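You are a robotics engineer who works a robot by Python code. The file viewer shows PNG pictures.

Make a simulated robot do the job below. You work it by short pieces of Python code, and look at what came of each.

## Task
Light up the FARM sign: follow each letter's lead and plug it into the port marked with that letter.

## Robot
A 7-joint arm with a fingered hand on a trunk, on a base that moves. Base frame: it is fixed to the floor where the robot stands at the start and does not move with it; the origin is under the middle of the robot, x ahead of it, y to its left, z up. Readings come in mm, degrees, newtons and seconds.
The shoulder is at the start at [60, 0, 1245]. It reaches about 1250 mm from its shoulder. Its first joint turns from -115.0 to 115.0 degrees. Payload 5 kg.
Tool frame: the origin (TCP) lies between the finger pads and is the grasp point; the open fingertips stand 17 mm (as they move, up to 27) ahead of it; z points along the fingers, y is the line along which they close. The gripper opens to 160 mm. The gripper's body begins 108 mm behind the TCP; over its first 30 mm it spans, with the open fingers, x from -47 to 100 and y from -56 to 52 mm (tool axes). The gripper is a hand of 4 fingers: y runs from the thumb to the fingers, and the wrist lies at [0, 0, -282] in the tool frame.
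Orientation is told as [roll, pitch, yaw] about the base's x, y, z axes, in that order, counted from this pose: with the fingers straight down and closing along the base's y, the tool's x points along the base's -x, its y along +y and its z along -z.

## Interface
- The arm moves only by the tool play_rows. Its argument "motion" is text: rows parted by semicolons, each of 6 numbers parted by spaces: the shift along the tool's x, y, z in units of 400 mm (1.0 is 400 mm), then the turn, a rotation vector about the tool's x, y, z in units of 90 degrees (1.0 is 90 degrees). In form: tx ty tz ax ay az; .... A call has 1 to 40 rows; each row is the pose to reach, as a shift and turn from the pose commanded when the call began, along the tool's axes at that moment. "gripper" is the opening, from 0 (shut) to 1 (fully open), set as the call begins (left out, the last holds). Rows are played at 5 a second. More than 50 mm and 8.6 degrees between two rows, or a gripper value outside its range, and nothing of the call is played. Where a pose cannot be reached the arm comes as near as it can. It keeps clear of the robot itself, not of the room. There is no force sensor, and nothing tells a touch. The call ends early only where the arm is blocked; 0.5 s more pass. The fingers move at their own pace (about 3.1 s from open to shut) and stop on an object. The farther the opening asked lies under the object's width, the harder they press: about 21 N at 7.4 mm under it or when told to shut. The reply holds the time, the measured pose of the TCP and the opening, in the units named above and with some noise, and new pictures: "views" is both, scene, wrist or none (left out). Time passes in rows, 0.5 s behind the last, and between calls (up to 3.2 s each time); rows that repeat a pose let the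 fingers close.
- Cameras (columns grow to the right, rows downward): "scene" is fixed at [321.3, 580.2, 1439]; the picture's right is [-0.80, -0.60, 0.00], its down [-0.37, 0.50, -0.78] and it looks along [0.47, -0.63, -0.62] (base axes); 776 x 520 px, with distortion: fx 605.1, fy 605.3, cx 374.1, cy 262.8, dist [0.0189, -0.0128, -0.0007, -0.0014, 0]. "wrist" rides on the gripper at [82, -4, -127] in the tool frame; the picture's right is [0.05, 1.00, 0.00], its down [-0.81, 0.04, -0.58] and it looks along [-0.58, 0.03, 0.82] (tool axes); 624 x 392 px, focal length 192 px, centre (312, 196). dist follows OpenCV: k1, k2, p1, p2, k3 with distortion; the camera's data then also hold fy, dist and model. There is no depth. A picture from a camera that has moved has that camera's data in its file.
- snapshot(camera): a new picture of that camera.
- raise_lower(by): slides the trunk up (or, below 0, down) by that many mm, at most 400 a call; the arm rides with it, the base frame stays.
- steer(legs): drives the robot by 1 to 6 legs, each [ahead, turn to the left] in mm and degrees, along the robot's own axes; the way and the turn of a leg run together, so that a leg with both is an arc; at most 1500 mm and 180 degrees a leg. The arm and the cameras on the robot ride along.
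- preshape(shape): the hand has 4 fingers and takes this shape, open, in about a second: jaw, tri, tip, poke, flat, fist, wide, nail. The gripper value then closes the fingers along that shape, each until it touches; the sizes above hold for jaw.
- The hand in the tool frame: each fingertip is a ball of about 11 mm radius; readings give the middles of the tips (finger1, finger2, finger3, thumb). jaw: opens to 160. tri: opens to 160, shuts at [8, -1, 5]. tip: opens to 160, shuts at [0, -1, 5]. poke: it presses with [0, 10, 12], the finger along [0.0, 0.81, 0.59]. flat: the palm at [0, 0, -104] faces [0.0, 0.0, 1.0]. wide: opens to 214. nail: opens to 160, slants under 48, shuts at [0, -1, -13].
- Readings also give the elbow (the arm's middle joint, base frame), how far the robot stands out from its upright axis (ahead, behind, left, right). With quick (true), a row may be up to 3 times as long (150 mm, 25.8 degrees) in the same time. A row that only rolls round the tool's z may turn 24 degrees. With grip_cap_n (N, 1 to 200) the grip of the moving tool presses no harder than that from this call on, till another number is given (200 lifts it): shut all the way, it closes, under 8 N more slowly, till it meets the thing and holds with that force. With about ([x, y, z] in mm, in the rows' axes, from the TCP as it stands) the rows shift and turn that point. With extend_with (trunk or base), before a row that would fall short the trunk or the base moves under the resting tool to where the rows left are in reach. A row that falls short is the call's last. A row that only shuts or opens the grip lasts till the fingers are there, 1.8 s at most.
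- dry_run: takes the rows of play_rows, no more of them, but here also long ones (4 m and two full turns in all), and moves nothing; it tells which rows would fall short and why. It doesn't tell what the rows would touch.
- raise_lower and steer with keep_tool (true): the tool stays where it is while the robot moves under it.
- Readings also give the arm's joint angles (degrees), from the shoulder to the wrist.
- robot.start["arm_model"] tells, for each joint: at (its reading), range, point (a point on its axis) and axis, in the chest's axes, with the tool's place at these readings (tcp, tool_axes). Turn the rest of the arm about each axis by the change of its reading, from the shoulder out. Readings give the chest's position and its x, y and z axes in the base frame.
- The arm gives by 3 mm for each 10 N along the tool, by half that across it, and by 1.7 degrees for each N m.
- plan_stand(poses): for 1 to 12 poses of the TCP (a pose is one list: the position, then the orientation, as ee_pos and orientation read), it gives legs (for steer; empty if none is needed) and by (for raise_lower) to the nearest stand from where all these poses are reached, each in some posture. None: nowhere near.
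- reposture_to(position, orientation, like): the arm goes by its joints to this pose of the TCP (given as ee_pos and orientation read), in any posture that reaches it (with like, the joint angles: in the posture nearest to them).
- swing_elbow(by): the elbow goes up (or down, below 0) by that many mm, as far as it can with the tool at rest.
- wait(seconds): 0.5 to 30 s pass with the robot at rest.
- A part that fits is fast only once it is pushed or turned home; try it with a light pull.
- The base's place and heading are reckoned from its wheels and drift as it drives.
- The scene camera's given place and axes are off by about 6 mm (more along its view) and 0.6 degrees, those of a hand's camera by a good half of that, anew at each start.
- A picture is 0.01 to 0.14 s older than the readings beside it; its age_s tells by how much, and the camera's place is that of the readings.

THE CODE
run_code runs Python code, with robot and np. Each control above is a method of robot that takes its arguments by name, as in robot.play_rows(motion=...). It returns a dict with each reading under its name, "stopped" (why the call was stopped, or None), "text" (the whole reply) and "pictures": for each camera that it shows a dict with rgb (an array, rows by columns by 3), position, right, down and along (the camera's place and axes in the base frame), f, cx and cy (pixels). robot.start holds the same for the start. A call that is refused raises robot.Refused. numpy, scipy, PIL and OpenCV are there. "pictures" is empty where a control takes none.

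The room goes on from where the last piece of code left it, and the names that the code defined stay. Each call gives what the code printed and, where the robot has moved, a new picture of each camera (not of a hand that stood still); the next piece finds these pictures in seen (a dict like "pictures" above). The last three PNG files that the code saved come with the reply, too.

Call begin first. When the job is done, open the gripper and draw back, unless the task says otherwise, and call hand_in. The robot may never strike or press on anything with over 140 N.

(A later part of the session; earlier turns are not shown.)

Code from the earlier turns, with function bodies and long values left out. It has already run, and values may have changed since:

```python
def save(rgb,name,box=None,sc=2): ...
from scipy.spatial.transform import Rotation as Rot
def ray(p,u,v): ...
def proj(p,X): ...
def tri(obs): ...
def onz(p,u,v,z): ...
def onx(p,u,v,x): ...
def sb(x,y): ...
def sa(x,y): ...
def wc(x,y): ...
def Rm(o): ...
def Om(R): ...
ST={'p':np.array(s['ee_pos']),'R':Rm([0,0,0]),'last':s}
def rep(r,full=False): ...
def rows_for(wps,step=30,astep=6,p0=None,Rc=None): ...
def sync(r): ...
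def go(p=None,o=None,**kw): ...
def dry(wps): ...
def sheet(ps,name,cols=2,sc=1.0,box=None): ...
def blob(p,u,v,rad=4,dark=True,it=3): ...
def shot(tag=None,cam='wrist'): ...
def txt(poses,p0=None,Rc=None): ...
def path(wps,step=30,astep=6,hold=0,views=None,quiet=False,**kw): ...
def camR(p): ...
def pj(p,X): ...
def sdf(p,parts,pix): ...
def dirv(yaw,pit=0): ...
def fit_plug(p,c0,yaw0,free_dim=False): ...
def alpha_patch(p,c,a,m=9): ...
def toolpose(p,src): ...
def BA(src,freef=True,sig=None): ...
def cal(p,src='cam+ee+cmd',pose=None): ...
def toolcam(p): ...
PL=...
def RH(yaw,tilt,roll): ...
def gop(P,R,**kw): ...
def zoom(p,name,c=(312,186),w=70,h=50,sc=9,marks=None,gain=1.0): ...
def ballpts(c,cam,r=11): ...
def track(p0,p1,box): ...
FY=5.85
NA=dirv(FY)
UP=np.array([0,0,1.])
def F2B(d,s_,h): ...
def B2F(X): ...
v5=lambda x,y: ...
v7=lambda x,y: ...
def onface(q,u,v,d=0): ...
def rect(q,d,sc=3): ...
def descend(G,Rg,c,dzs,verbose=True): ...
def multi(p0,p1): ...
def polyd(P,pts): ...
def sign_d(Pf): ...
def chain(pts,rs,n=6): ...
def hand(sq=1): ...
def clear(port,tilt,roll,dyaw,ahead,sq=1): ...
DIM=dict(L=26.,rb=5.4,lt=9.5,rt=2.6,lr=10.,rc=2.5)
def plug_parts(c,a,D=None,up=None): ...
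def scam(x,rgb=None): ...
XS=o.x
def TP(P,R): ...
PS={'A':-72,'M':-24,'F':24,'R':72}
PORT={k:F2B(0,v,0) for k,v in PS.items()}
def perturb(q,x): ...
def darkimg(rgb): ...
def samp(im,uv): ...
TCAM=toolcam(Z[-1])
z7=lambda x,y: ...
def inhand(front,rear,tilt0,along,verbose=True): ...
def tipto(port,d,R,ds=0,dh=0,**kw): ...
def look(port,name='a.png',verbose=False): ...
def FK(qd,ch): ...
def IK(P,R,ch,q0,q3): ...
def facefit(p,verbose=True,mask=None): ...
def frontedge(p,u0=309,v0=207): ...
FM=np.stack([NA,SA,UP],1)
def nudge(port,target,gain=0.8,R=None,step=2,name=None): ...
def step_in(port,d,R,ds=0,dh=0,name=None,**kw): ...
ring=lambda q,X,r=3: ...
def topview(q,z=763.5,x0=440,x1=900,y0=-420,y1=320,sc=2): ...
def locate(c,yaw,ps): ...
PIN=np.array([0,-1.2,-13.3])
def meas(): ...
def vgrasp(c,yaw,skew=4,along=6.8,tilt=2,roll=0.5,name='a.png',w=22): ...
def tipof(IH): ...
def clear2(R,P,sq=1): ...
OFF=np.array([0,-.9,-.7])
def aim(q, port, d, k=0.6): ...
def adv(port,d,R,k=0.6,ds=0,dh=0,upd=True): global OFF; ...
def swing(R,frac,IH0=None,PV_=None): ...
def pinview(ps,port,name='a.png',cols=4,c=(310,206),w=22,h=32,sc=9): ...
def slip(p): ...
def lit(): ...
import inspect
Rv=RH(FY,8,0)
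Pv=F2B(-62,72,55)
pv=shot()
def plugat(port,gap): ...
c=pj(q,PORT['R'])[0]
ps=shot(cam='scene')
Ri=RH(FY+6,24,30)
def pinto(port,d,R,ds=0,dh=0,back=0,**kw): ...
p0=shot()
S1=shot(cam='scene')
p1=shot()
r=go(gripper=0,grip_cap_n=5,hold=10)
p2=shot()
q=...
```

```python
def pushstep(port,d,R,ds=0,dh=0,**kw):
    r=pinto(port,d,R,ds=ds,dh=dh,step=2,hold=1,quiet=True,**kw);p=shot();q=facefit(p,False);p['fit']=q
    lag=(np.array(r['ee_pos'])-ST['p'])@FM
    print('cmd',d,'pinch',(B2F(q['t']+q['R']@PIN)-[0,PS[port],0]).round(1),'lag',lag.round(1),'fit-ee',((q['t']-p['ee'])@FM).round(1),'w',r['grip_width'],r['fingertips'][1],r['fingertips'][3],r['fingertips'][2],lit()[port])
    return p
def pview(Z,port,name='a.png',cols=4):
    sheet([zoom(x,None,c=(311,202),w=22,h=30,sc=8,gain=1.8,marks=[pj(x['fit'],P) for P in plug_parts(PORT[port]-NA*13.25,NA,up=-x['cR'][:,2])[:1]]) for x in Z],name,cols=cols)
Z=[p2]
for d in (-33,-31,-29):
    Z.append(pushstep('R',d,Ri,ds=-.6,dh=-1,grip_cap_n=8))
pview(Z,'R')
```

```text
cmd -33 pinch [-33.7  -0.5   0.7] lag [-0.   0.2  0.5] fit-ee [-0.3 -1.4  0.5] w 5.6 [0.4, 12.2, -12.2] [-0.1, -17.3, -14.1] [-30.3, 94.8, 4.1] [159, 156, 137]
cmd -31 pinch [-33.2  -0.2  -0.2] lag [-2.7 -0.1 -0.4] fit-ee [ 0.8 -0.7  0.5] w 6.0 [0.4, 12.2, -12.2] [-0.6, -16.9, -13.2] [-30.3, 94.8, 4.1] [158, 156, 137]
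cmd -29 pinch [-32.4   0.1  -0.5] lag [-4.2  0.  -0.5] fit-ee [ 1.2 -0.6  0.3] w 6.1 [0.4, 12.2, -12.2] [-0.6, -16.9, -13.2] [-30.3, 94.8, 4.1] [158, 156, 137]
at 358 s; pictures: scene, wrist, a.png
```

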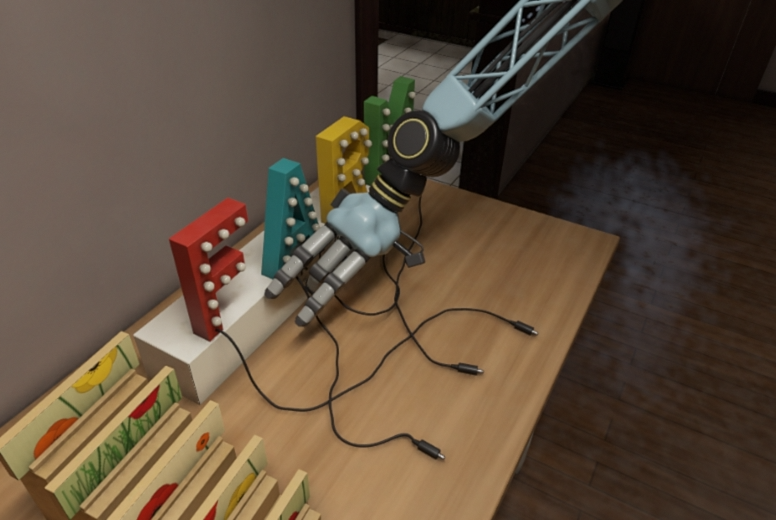

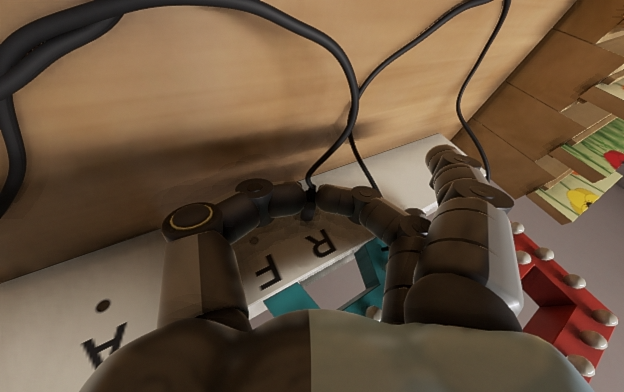

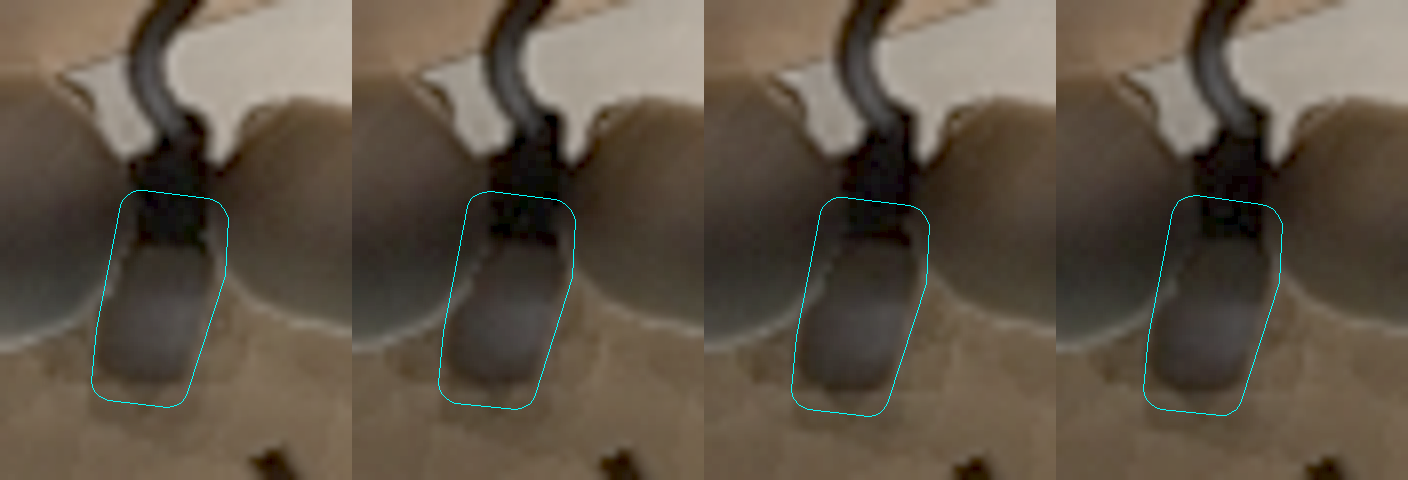

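```python
for d in (-27.5,-26):
    Z.append(pushstep('R',d,Ri,ds=-.6,dh=-.5))
pview(Z[-4:],'R')
S2=shot(cam='scene');print(track(S1,S2,(135,330,200,400)),track(S1,S2,(170,200,250,300)))
```

```text
cmd -27.5 pinch [-32.1  -0.   -0.5] lag [-5.3  0.6 -0.4] fit-ee [ 1.  -1.2 -0.3] w 6.4 [0.4, 12.2, -12.2] [-0.6, -16.9, -13.2] [-30.3, 94.8, 4.1] [158, 156, 137]
cmd -26 pinch [-31.2  -0.    0.2] lag [-6.   0.8 -0.9] fit-ee [ 1.2 -1.5  0.9] w 6.1 [0.4, 12.2, -12.2] [-0.6, -16.9, -13.2] [-30.3, 94.8, 4.1] [158, 156, 136]
[ 0.02 -0.02] [ 0.01 -0.04]
at 359 s; pictures: scene, wrist, a.png
```

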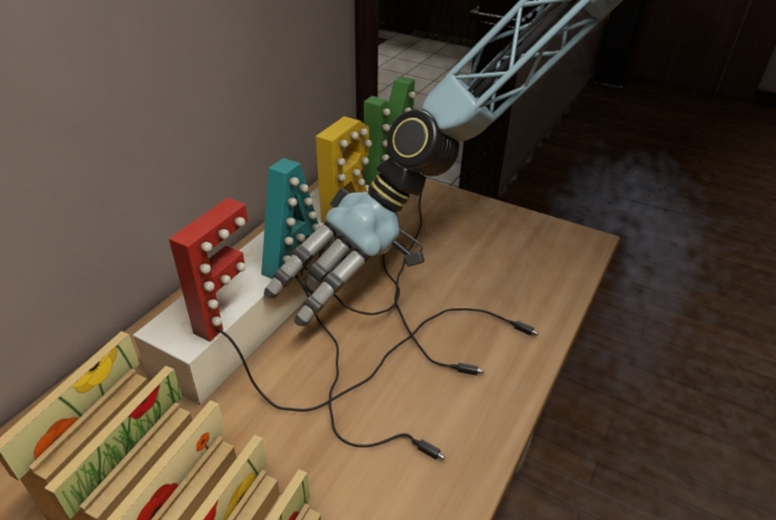

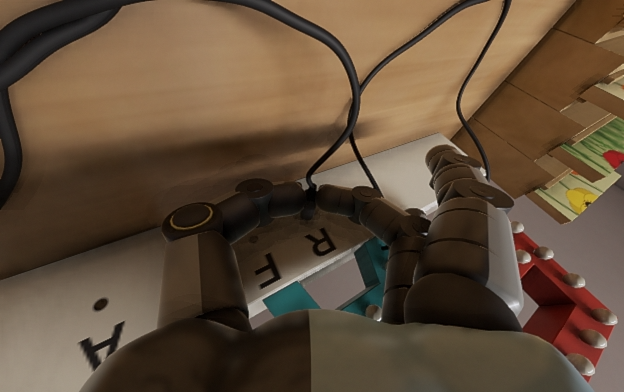

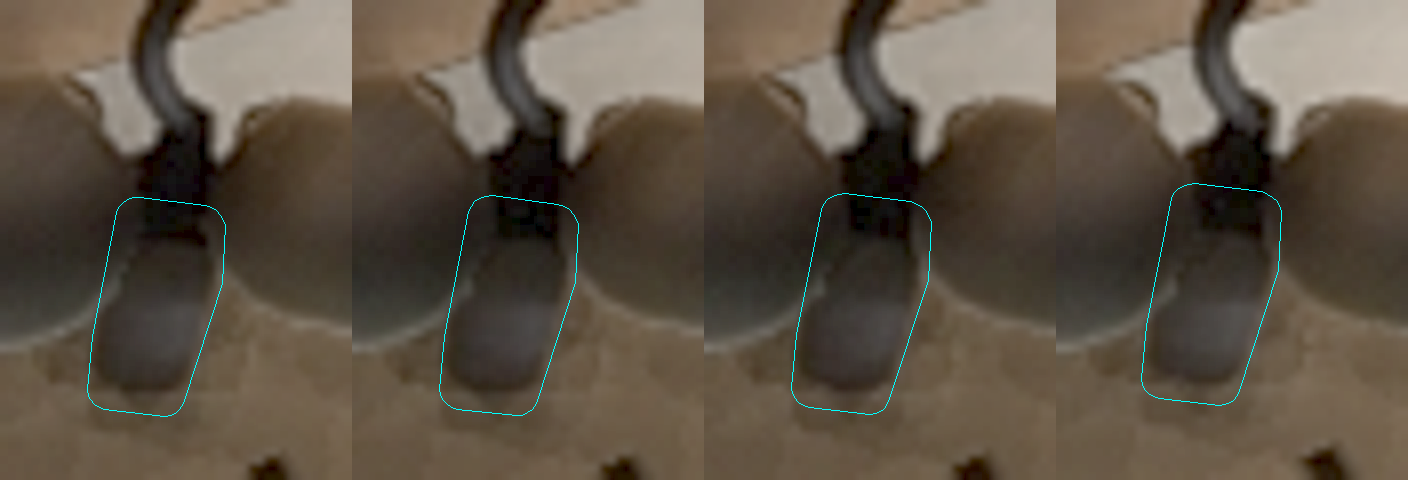

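```python
r=pinto('R',-35,Ri,ds=-.6,dh=-.5,step=3,hold=1)
r=go(gripper=24/160,hold=4)
def hand2(tip):
    tip=np.array(tip,float)
    base=np.array([38,-114.]);rot=lambda v:base+Rot.from_euler('z',np.arctan2(*(tip-base)[::-1])-np.arctan2(111,71)).as_matrix()[:2,:2]@(np.array(v)-base)
    f=lambda x:chain([np.r_[x,tip],np.r_[x,rot([99,-27])],np.r_[x,rot([76,-63])],np.r_[x,base]],[11,12,13,14])
    palm=np.array([(-47,y,z,3) for y in (-30,0,25,50) for z in (-111,-135,-165)],float)
    return np.vstack([f(-30),f(30),palm])
def clear3(R,P,tip=(94.8,4.1)):
    H=hand2(tip);X=P+H[:,:3]@R.T
    return (sign_d(B2F(X))-H[:,3:]).min(0)
for x in Z: print(clear3(x['fit']['R'],x['fit']['t'],x['tips'][2,1:]).round(1),B2F(x['fit']['t']+x['fit']['R']@x['tips'][2]).round(1))
for dy in (6,10,15,20):
  for tilt in (10,18,24):
    for roll in (30,36,42):
        R=RH(FY+dy,tilt,roll);print(dy,tilt,roll,clear3(R,F2B(-28,72,0)-R@PIN).round(1),clear3(R,F2B(-28,72,0)-R@PIN,(125,-15)).round(1))
```

```text
t 360.2 pos [813.0, 58.7, 793.9] ori [32.3, -20.8, -0.6] w 5.1 stopped None
t 362.4 pos [812.3, 57.9, 792.0] ori [32.5, -20.7, -0.7] w 23.3 stopped None
[ 2.8 16.9  9.3 58.9] [-10.3 161.8  50.1]
[-1.6 14.1  7.1 54.4] [ -8.  159.5  45.7]
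[-2.3 13.9  6.8 53.5] [ -7.6 159.9  44.8]
[-3.1 13.2  6.1 53.2] [ -6.8 160.1  44.6]
[-3.3 13.   5.8 53.3] [ -6.6 160.   44.6]
[-3.5 12.4  5.2 53.8] [ -5.9 160.1  45.3]
6 10 30 [-6.1 -0.4 -6.9 58.6] [18.8 -0.4 -4.9 90. ]
6 10 36 [-3.7 -2.8 -8.  68.3] [ 23.5  -2.8  -5.7 101.3]
6 10 42 [ 3.9 -3.7 -8.6 77.6] [14.3 -3.7 -6.4 96.3]
6 18 30 [-7.6  7.  -1.8 55.6] [22.4 13.7  4.4 86.5]
6 18 36 [-1.   5.3 -3.7 65.5] [26.3 11.8  2.3 98. ]
6 18 42 [ 7.   3.2 -5.1 75. ] [16.9  8.5  0.1 98.6]
6 24 30 [-6.4  9.1  1.8 53.7] [25.1 19.9 10.8 83.9]
6 24 36 [ 1.6  6.6 -0.9 63.7] [30.6 17.2  7.8 95.6]
6 24 42 [ 9.5  3.9 -3.1 73.4] [22.2 14.5  5.2 99.3]
10 10 30 [ 0.4 -5.3 -5.  58.6] [22.1 -5.3 -5.  90. ]
10 10 36 [ 1.1 -7.3 -6.9 68.3] [ 23.5  -7.3  -6.9 101.3]
10 10 42 [  6.3 -10.9  -7.5  77.6] [ 14.3 -10.9  -6.3  96.3]
10 18 30 [-1.3  9.9  1.9 55.6] [25.5  9.9  2.3 86.5]
10 18 36 [ 2.   8.2 -0.1 65.5] [26.   8.2  5.1 98. ]
10 18 42 [ 8.5  3.2 -2.2 75. ] [16.6  3.2 -2.2 98.6]
10 24 30 [-1.4 13.6  5.2 53.7] [28.2 21.2 12.9 83.9]
10 24 36 [ 3.7 11.2  2.5 63.7] [28.3 16.  10.6 95.6]
10 24 42 [10.6  8.3  0.2 73.4] [19.  13.1  7.8 99.3]
15 10 30 [  8.3 -13.6  -3.7  58.6] [ 28.  -13.6  -3.7  90. ]
15 10 36 [  8.3 -16.8  -9.2  68.3] [ 23.5 -16.8  -9.2 101.3]
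15 10 42 [ 11.3 -19.6  -6.2  77.6] [ 14.3 -19.6  -7.9  96.3]
15 18 30 [ 6.7  5.2 -0.1 55.6] [31.1  5.2 -0.1 86.5]
15 18 36 [ 8.  -0.2  0.7 65.5] [26.  -0.2  0.7 98. ]
15 18 42 [12.3 -2.5 -0.7 75. ] [16.6 -2.5 -0.7 98.6]
15 24 30 [ 6.1 16.   9.5 53.7] [33.5 16.  10.2 83.9]
15 24 36 [ 8.8 10.9  6.8 63.7] [26.8 10.9 10.9 95.6]
15 24 42 [13.7  5.7  0.5 73.4] [17.3  5.7  0.5 99.3]
20 10 30 [ 15.9 -12.5  -3.2  58.6] [ 32.  -12.5  -3.2  90. ]
20 10 36 [ 16.  -25.9 -11.2  68.3] [ 23.5 -25.9 -11.2 101.3]
20 10 42 [ 14.3 -29.6  -7.9  77.6] [ 14.3 -29.6  -9.   96.3]
20 18 30 [14.8 -1.1 -1.9 55.6] [34.6 -1.1 -1.9 86.5]
20 18 36 [15.  -5.3  2.2 65.5] [26.  -5.3  2.2 98. ]
20 18 42 [ 16.6 -11.3  -3.5  75. ] [ 16.6 -11.3  -3.5  98.6]
20 24 30 [14.   9.5  7.6 53.7] [35.5  9.5  7.6 83.9]
20 24 36 [15.1  4.5  3.8 63.7] [26.7  4.5  3.8 95.6]
20 24 42 [17.3  1.5 -2.7 73.4] [17.3  1.5 -2.7 99.3]
at 362 s; pictures: scene, wrist
```

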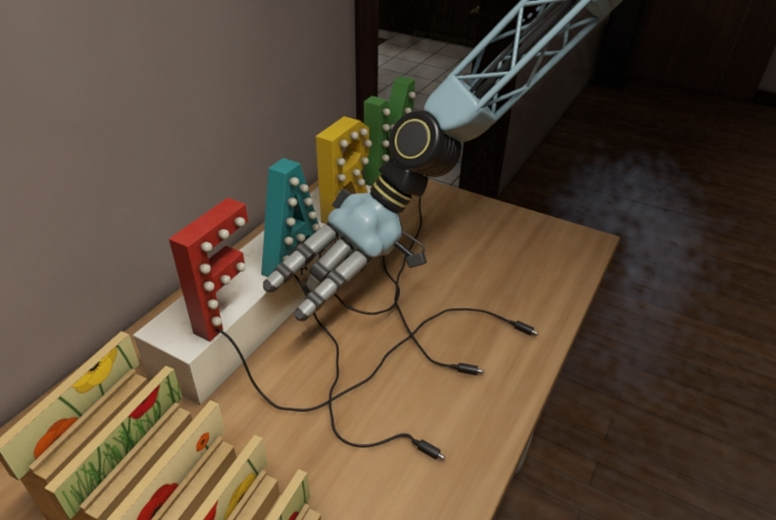

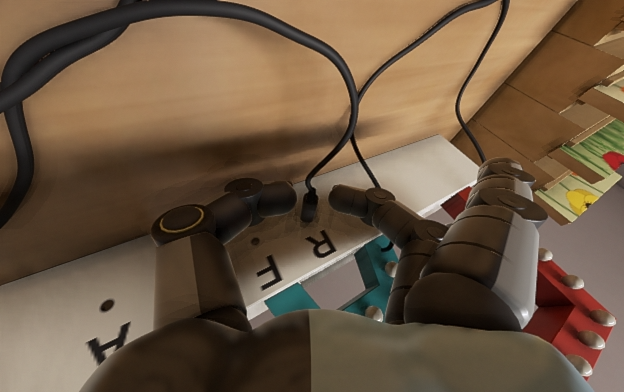

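```python
def scan(port,d,dys=(0,4,8,12),tilts=(24,30,36,42),rolls=range(16,50,3),top=3,h=0):
    for dy in dys:
        L=[]
        for tilt in tilts:
            for roll in rolls:
                R=RH(FY+dy,tilt,roll);P=F2B(d,PS[port],h)-R@PIN
                c=np.min([clear3(R,P,t) for t in ((94.8,4.1),(109,-3),(125,-15))],0)
                L.append((c.min(),tilt,roll,c.round(1)))
        L.sort(key=lambda x:-x[0])
        print(port,dy,[(round(a,1),b,c,list(d_[:3])) for a,b,c,d_ in L[:top]])
np.set_printoptions(legacy='1.25')
scan('R',-29)
```

```text
R 0 [(3.6, 42, 31, [3.6, 4.7, 4.2]), (2.3, 42, 34, [7.6, 2.9, 2.3]), (0.5, 36, 31, [0.5, 4.2, 2.2])]
R 4 [(6.0, 42, 34, [7.6, 7.5, 6.0]), (3.7, 36, 34, [4.6, 7.3, 3.7]), (3.6, 42, 37, [11.5, 5.8, 3.6])]
R 8 [(8.5, 42, 34, [8.5, 12.2, 9.7]), (7.3, 42, 37, [12.1, 10.3, 7.3]), (5.9, 36, 37, [9.3, 10.3, 5.9])]
R 12 [(11.0, 42, 37, [14.0, 15.1, 11.0]), (10.9, 42, 34, [10.9, 17.0, 13.4]), (9.4, 36, 37, [11.4, 15.1, 9.4])]
at 362 s; pictures: none, as the robot has not moved
```

```python
def onx(u,v,x):
    o,d=ray(TCAM,u,v);return o+d*(x-o[0])/d[0]
print('closed',onx(253,187,11),onx(190,217,13),onx(205,330,13),onx(365,193,11),onx(415,218,13))
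print('open24',onx(245,187,11),onx(183,219,13))
THUMB=np.array([[0,-24,-14,11],[0,-48,-24,12],[0,-75,-52,14],[0,-45,-120,15]],float)
for t,ro in ((24,30),(36,34),(42,34),(42,31)):
    R=RH(FY+5,t,ro);P=F2B(-30,72,0)-R@PIN
    T=np.array([np.r_[0,onx(245,187,11)[1:],12],np.r_[0,onx(183,219,13)[1:],14],[100,-25,-127,5],[100,-25,-105,5]])
    print(t,ro,(B2F(P+T[:,:3]@R.T)[:,2]+41-T[:,3]).round(1))
```

```text
closed [ 11.   -41.82 -18.68] [ 13.   -66.58 -53.58] [  13.    -35.21 -105.79] [ 11.    36.7  -19.79] [ 13.    59.83 -46.62]
open24 [ 11.   -47.22 -19.14] [ 13.   -69.34 -55.33]
24 30 [10.6 26.2 78.8 61.4]
36 34 [ 7.2 17.1 50.2 35.5]
42 34 [ 6.9 14.8 37.3 23.7]
42 31 [ 9.  18.7 38.8 24.8]
at 362 s; pictures: none, as the robot has not moved
```

```python
Rp=RH(FY+5,42,33)
dry([TP(F2B(-36,72,0)-12*Rp[:,2],Rp),TP(F2B(-36,72,0),Rp),TP(F2B(-24,72,0),Rp)])
r=pinto('R',-36,Ri,back=12,step=6,gripper=26/160)
r=pinto('R',-36,Rp,back=12,step=6,astep=4,hold=1);p0=shot()
r=pinto('R',-36,Rp,ds=-.6,dh=-.3,step=4,hold=1);p1=shot();print(r['joint angles'])
for x in (p0,p1):
    q=facefit(x);x['fit']=q;print(B2F(q['t']+q['R']@PIN))
sheet([zoom(x,None,c=(312,196),w=50,h=35,sc=7,gain=1.8,marks=[pj(x['fit'],P) for P in plug_parts(PORT['R']-NA*13.25,NA,up=-Ri[:,2])[:1]]) for x in (p0,p1)],'a.png')
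```

```text
every row is in reach
fingertips at the last pose, as now bent (base frame): [[775.0, 160.0, 855.0], [817.0, 71.0, 814.0], [823.0, 147.0, 889.0], [823.0, 31.0, 790.0]]
t 363.4 pos [806.5, 53.5, 802.7] ori [32.5, -20.7, -0.7] w 25.5 stopped None
t 364.8 pos [807.7, 52.3, 802.7] ori [41.0, -34.0, -15.0] w 25.5 stopped None
t 365.9 pos [814.6, 58.3, 795.9] ori [41.2, -34.0, -15.0] w 25.5 stopped None
[46.3, 87.7, 46.5, 100.2, -26.2, -10.8, -107.3]
facefit [ 1.4  -0.98  1.06 -0.03 -0.    0.06] n 2545 rms 0.053
[-42.65  66.35   8.98]
facefit [ 0.68 -0.73 -0.22 -0.    0.01  0.03] n 3072 rms 0.041
[-35.87  71.61   0.49]
at 366 s; pictures: scene, wrist, a.png
```

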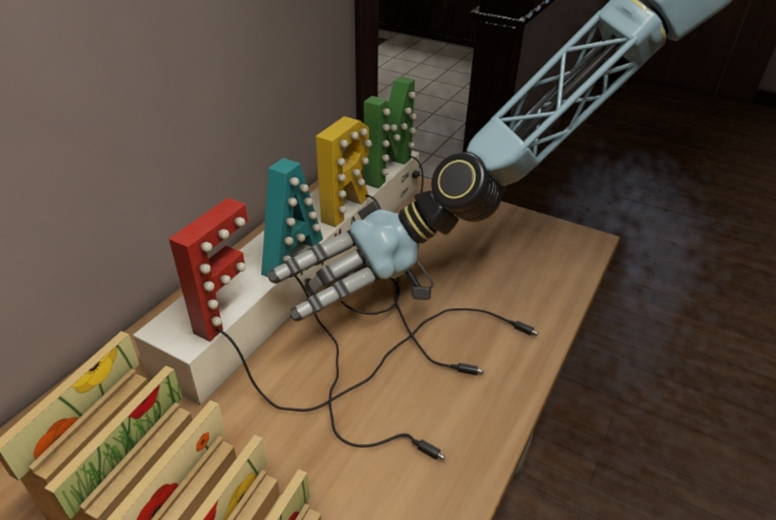

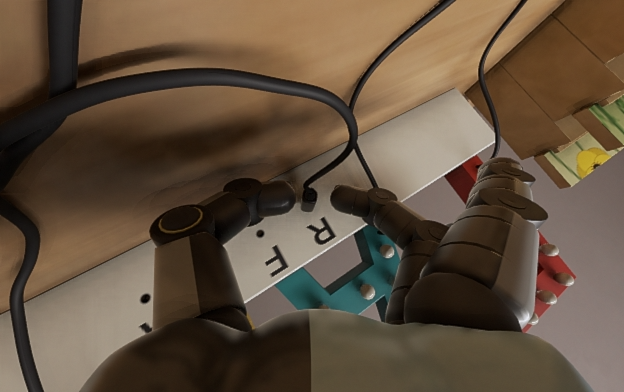

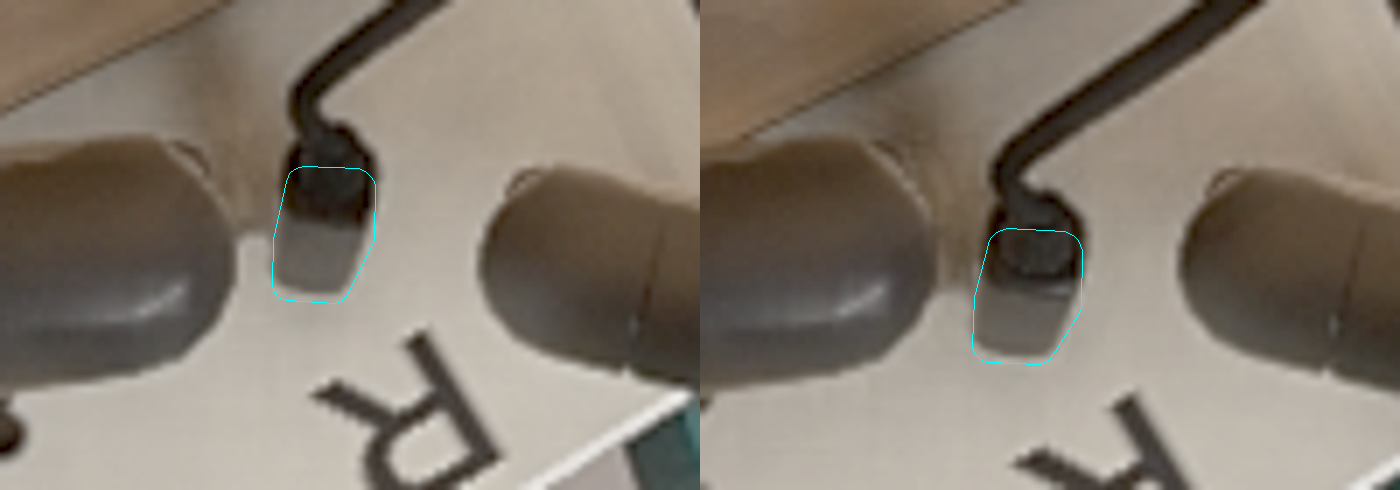

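```python
r=pinto('R',-36,Rp,ds=-.3,dh=-1.3,step=4,hold=1,quiet=True)
r=go(gripper=0,grip_cap_n=7,hold=10)
Z=[]
for d in (-36,-34,-32,-30):
    Z.append(pushstep('R',d,Rp,ds=-.3,dh=-1))
pview(Z,'R')
for x in Z: print(clear3(x['fit']['R'],x['fit']['t'],x['tips'][2,1:]).round(1))
```

```text
t 369.8 pos [814.5, 57.9, 793.9] ori [41.2, -34.0, -15.0] w 4.5 stopped None
cmd -36 pinch [-36.1  -0.5   0.1] lag [ 0.4  0.2 -0.1] fit-ee [-0.2 -1.6  0.5] w 4.3 [-0.4, 10.3, -12.2] [0.4, -16.8, -14.3] [-30.2, 101.4, 0.4] [159, 156, 137]
cmd -34 pinch [-35.3  -0.2  -0.2] lag [-1.1  0.4 -0.4] fit-ee [ 0.1 -1.6  0.5] w 4.6 [-0.4, 10.3, -12.2] [0.4, -16.8, -14.3] [-30.3, 96.9, 1.9] [159, 156, 137]
cmd -32 pinch [-34.6  -0.2  -0.7] lag [-3.7 -1.1 -0.3] fit-ee [ 1.4 -0.  -0.1] w 5.3 [-0.4, 10.3, -12.2] [0.4, -16.8, -14.3] [-29.5, 94.7, 3.6] [159, 157, 137]
cmd -30 pinch [-31.8  -0.3  -0.1] lag [-2.2 -0.8 -1.4] fit-ee [ 0.7 -0.4  1.5] w 5.5 [-0.4, 10.3, -12.2] [0.4, -16.8, -14.3] [-29.0, 95.7, 4.6] [252, 252, 252]
[15.2 19.5 17.  60.7]
[10.9 15.6 13.9 57.1]
[ 7.6 13.1 12.  54.3]
[ 6.9 11.6 10.  54.8]
at 373 s; pictures: scene, wrist, a.png
```

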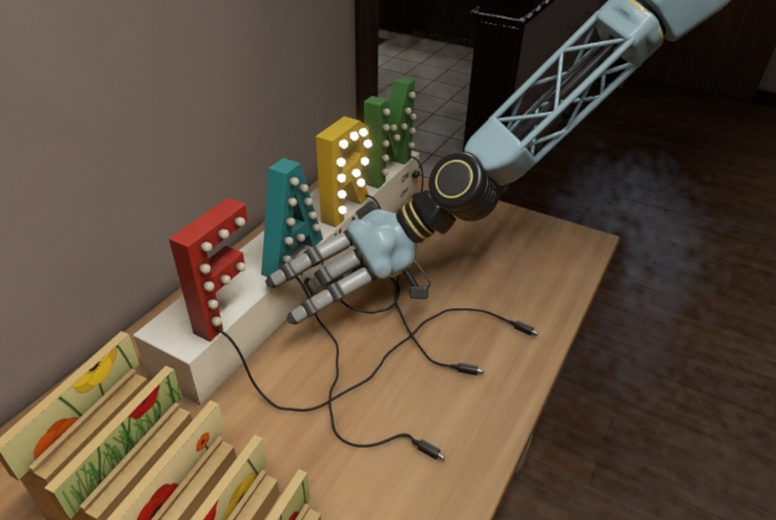

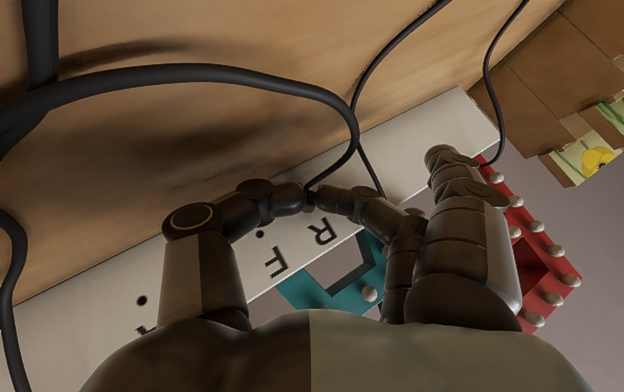

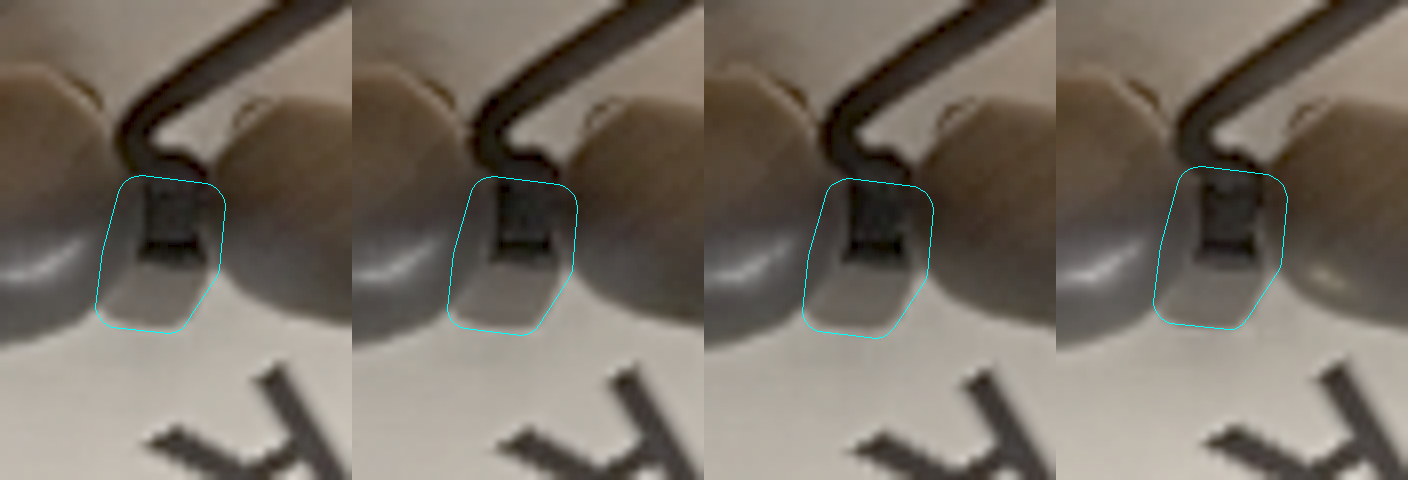

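```python
Z=[Z[-1]]
for d in (-28.5,-32,-33.5):
    Z.append(pushstep('R',d,Rp,ds=-.3,dh=-.5))
Z.append(pushstep('R',-30,Rp,ds=-.3,dh=-.5))
r=pinto('R',-31.5,Rp,ds=-.3,dh=-.5,step=2,quiet=True)
r=go(gripper=26/160,hold=5);p=shot();p['fit']=facefit(p);Z.append(p)
pview(Z,'R',cols=3);print(lit())
```

```text
cmd -28.5 pinch [-30.6  -0.2   0.1] lag [-3.2  0.4  0.2] fit-ee [ 1.4 -1.6 -0.3] w 5.5 [-0.4, 10.3, -12.2] [0.4, -16.8, -14.3] [-29.0, 95.7, 4.6] [251, 252, 251]
cmd -32 pinch [-31.5  -0.1  -0.1] lag [ 0.9 -0.8  1.1] fit-ee [-0.1 -0.3 -1.4] w 5.2 [-0.4, 10.3, -12.2] [0.4, -16.8, -14.3] [-29.0, 95.7, 4.6] [252, 252, 251]
cmd -33.5 pinch [-33.1   0.3  -0.2] lag [ 0.1  0.4 -0.8] fit-ee [ 0.5 -1.   0.3] w 4.3 [-0.4, 10.3, -12.2] [0.4, -16.8, -14.3] [-29.8, 104.3, -0.1] [251, 251, 252]
cmd -30 pinch [-32.1  -0.   -0.2] lag [-2.8  0.7 -0.7] fit-ee [ 1.  -1.7  0.3] w 4.2 [-0.4, 10.3, -12.2] [0.4, -16.8, -14.3] [-29.9, 97.2, 3.3] [252, 251, 252]
t 378.7 pos [819.3, 59.5, 795.0] ori [41.1, -34.1, -14.9] w 26.5 stopped None
facefit [ 0.99 -0.85 -0.18  0.01  0.01  0.04] n 3086 rms 0.041
{'F': [183, 179, 171], 'A': [168, 153], 'R': [252, 251, 251], 'M': [133, 125]}
at 379 s; pictures: scene, wrist, a.png
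```

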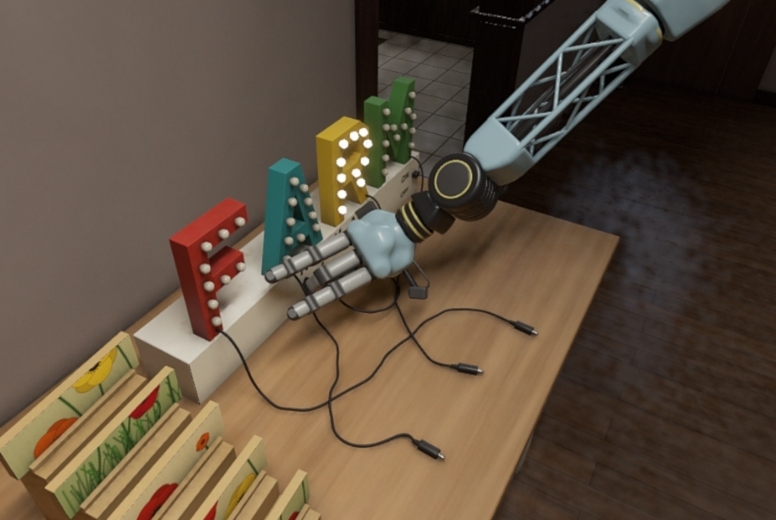

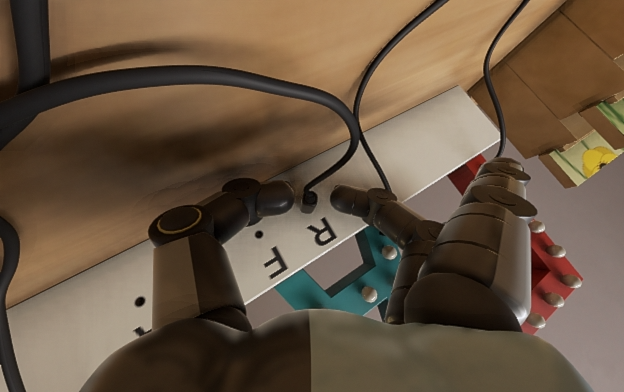

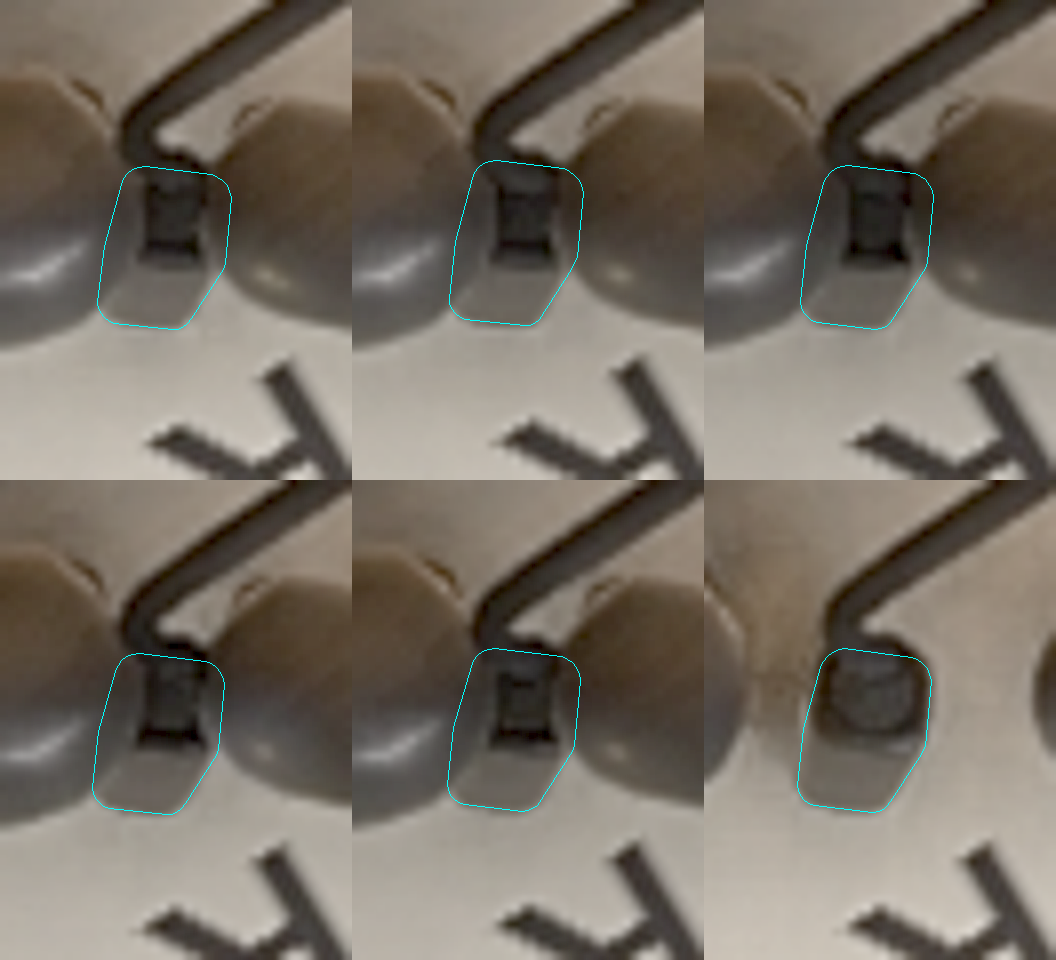

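```python
r=go(ST['p']-12*Rp[:,2],Rp,step=5,gripper=36/160,quiet=True)
r=go(ST['p']-15*NA+30*UP,Rp,step=8,quiet=True)
r=go(ST['p']-40*NA+60*UP,RH(FY,15,10),step=20,astep=6)
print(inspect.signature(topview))
r=go([640,-20,960],RH(0,-25,0),step=35,astep=7,hold=2,gripper=.9);pa=shot();ps=shot(cam='scene')
save(topview(cal(pa)),'a.png',sc=1);save(topview(scam(XS,ps['rgb'])),'b.png',sc=1);print(lit())
```

```text
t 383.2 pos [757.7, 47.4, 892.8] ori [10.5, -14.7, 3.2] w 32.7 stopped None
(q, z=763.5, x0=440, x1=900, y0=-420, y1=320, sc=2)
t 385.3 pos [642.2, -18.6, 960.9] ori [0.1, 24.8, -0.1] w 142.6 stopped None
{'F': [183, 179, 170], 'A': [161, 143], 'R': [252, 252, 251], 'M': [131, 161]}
at 385 s; pictures: scene, wrist, a.png, b.png
```

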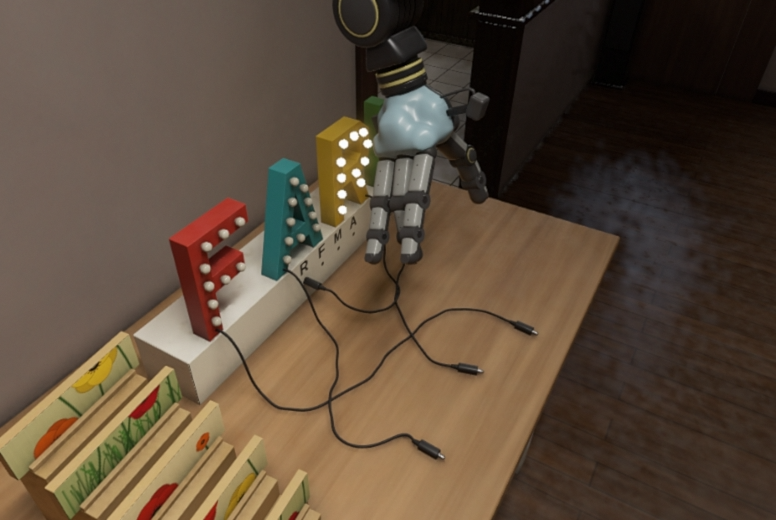

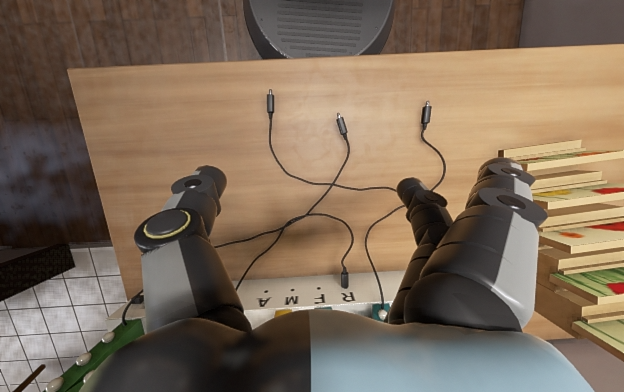

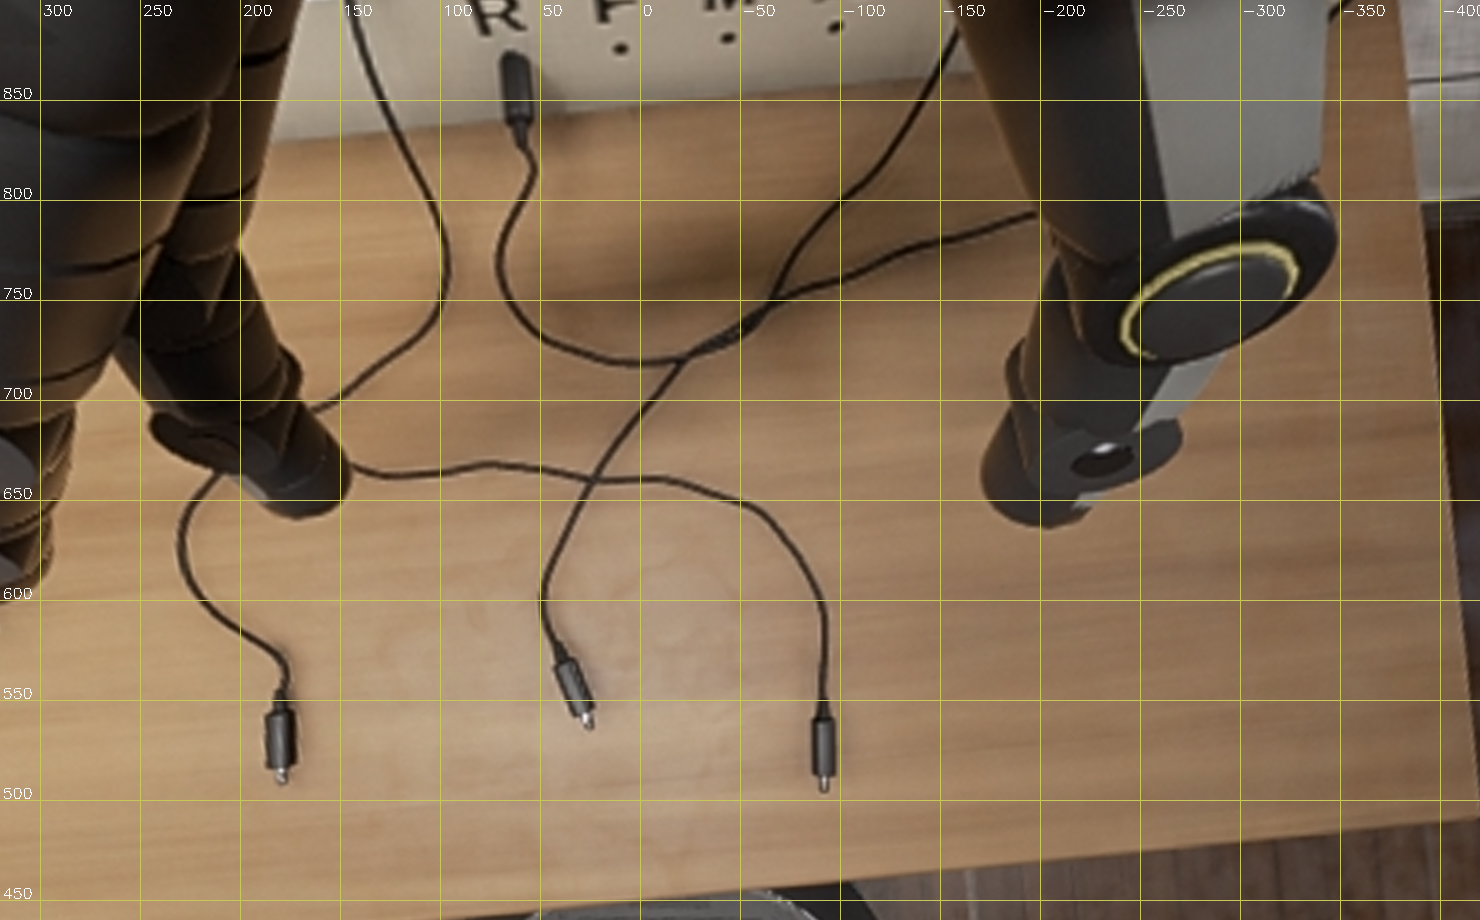

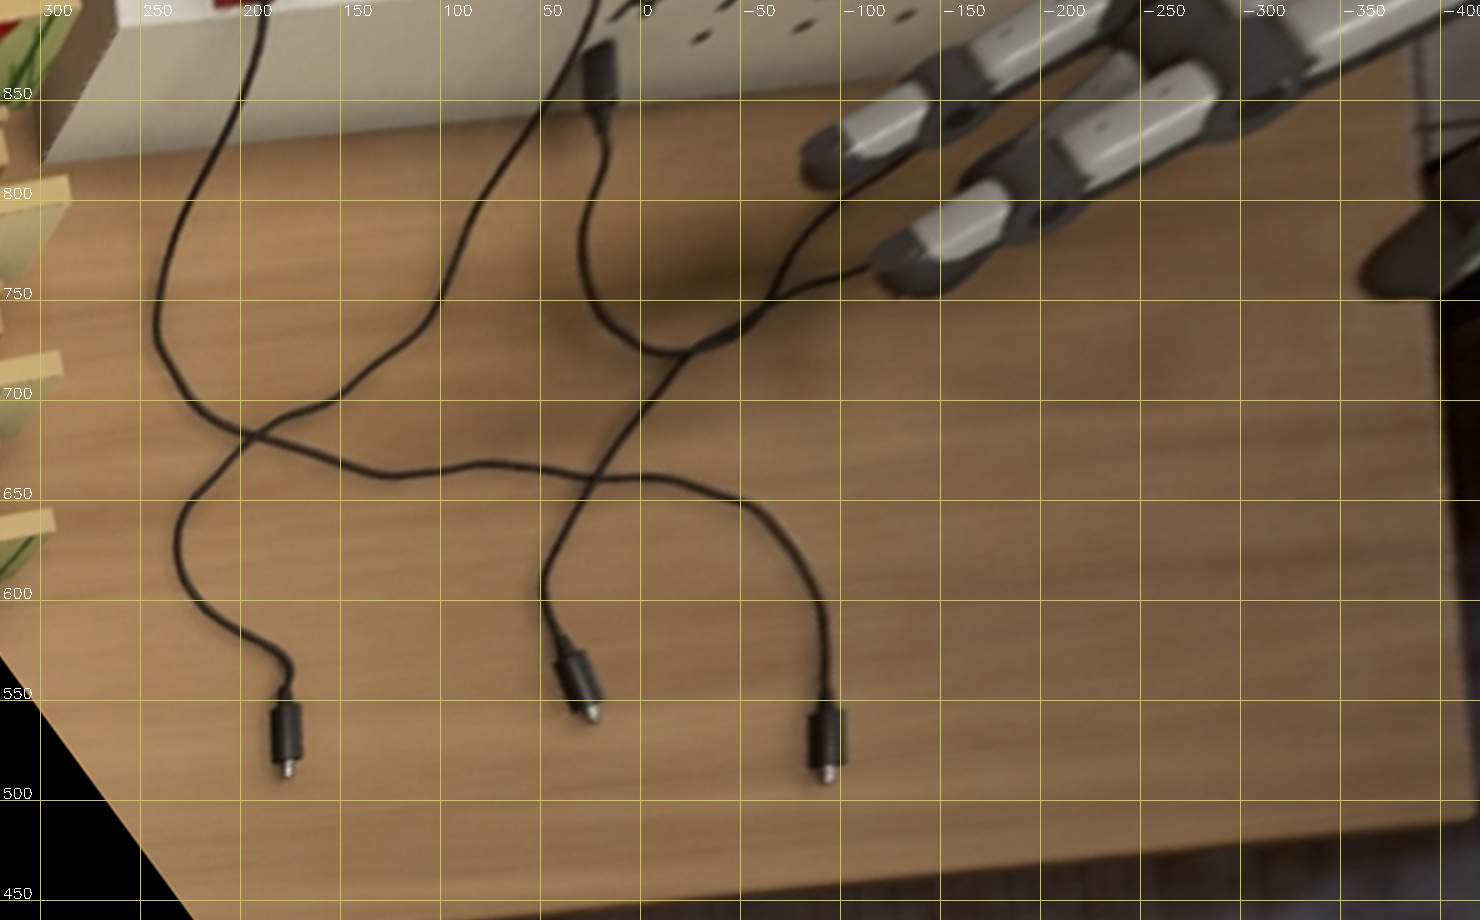

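```python
ZP=PL['F'][0][2] if isinstance(PL['F'],(tuple,list)) else 767
print(PL,ZP)
for k,(c,y) in {'F':((527,-92),180),'M':((558,33),203),'A':((533,179),180)}.items():
    PL[k]=locate(np.r_[c,ZP],y,[pa,ps]);print(k,PL[k])
c,y=PL['M']
r=go([600,10,900],RH(-70,0,0),step=30,astep=8,gripper=40/160)
r=gop(c+[0,0,60]-6.8*dirv(y),RH(y-360+4,2,2),step=20,astep=8,hold=2);print(r['joint angles'],r['joints allow a turn about the tool\'s z of'])
p=shot();PL['M']=locate(c,y,[p]);print(PL['M'])
```

```text
{'A': [array([532.4, 179. , 767. ]), 180.5], 'M': [array([545.8,  32.2, 767. ]), 187.4], 'F': [array([527.1, -92.1, 767. ]), 179.2], 'R': [array([ 583.9, -244.3,  767. ]), 187.5]} 767.0
    [529.19 -90.97 767.  ] 180.7 0.094
    [528.77 -90.63 767.  ] 179.6 0.111
F (array([529.01, -90.82, 767.  ]), 180.2263268076199)
    [559.37  32.81 767.  ] 200.9 0.285
    [558.94  33.5  767.  ] 203.8 0.104
M (array([558.94,  33.5 , 767.  ]), 203.79771672554253)
    [532.44 177.58 767.  ] 180.3 0.077
    [532.62 178.53 767.  ] 181.7 0.101
A (array([532.51, 177.93, 767.  ]), 180.8412694063152)
t 387.8 pos [600.5, 9.8, 899.7] ori [0.0, -0.4, -70.0] w 43.9 stopped None
t 390.7 pos [565.9, 33.9, 812.7] ori [2.0, -1.9, -152.3] w 38.7 stopped None
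[-17.1, 56.9, -13.0, 120.4, 60.8, 9.6, 11.4] [170.0, -310.0]
    [559.5   33.81 767.  ] 202.4 0.144
(array([559.5 ,  33.81, 767.  ]), 202.36208880374937)
at 391 s; pictures: scene, wrist
```

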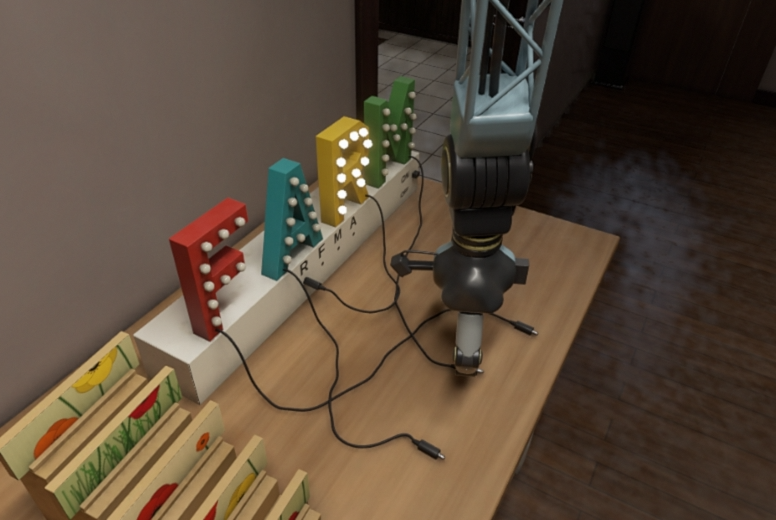

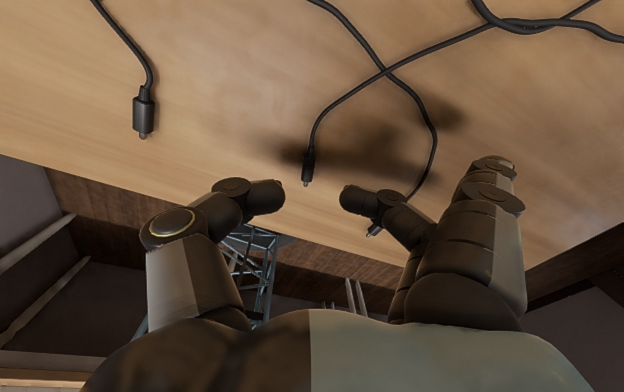

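```python
c,y=PL['M'];y=203-360
g=vgrasp(c,y,skew=2,roll=1.5)
```

```text
refit (array([557.76,  32.62, 767.  ]), -157.31198969801082, 0.32840137848896356)
t 394.8 pos [566.0, 36.2, 758.2] ori [1.4, -1.8, -155.2] w 22.0 stopped None
t 398.0 pos [568.1, 33.4, 758.3] ori [3.2, -1.7, -155.3] w 6.8 stopped None
t 400.6 pos [566.4, 34.3, 786.3] ori [5.1, -2.1, -155.4] w 6.8 stopped None
[[29.8, 108.4, -0.6], [-0.7, 12.4, -12.6], [-30.5, 100.0, 1.4], [-0.1, -17.8, -13.8]]
at 401 s; pictures: scene, wrist, a.png
```

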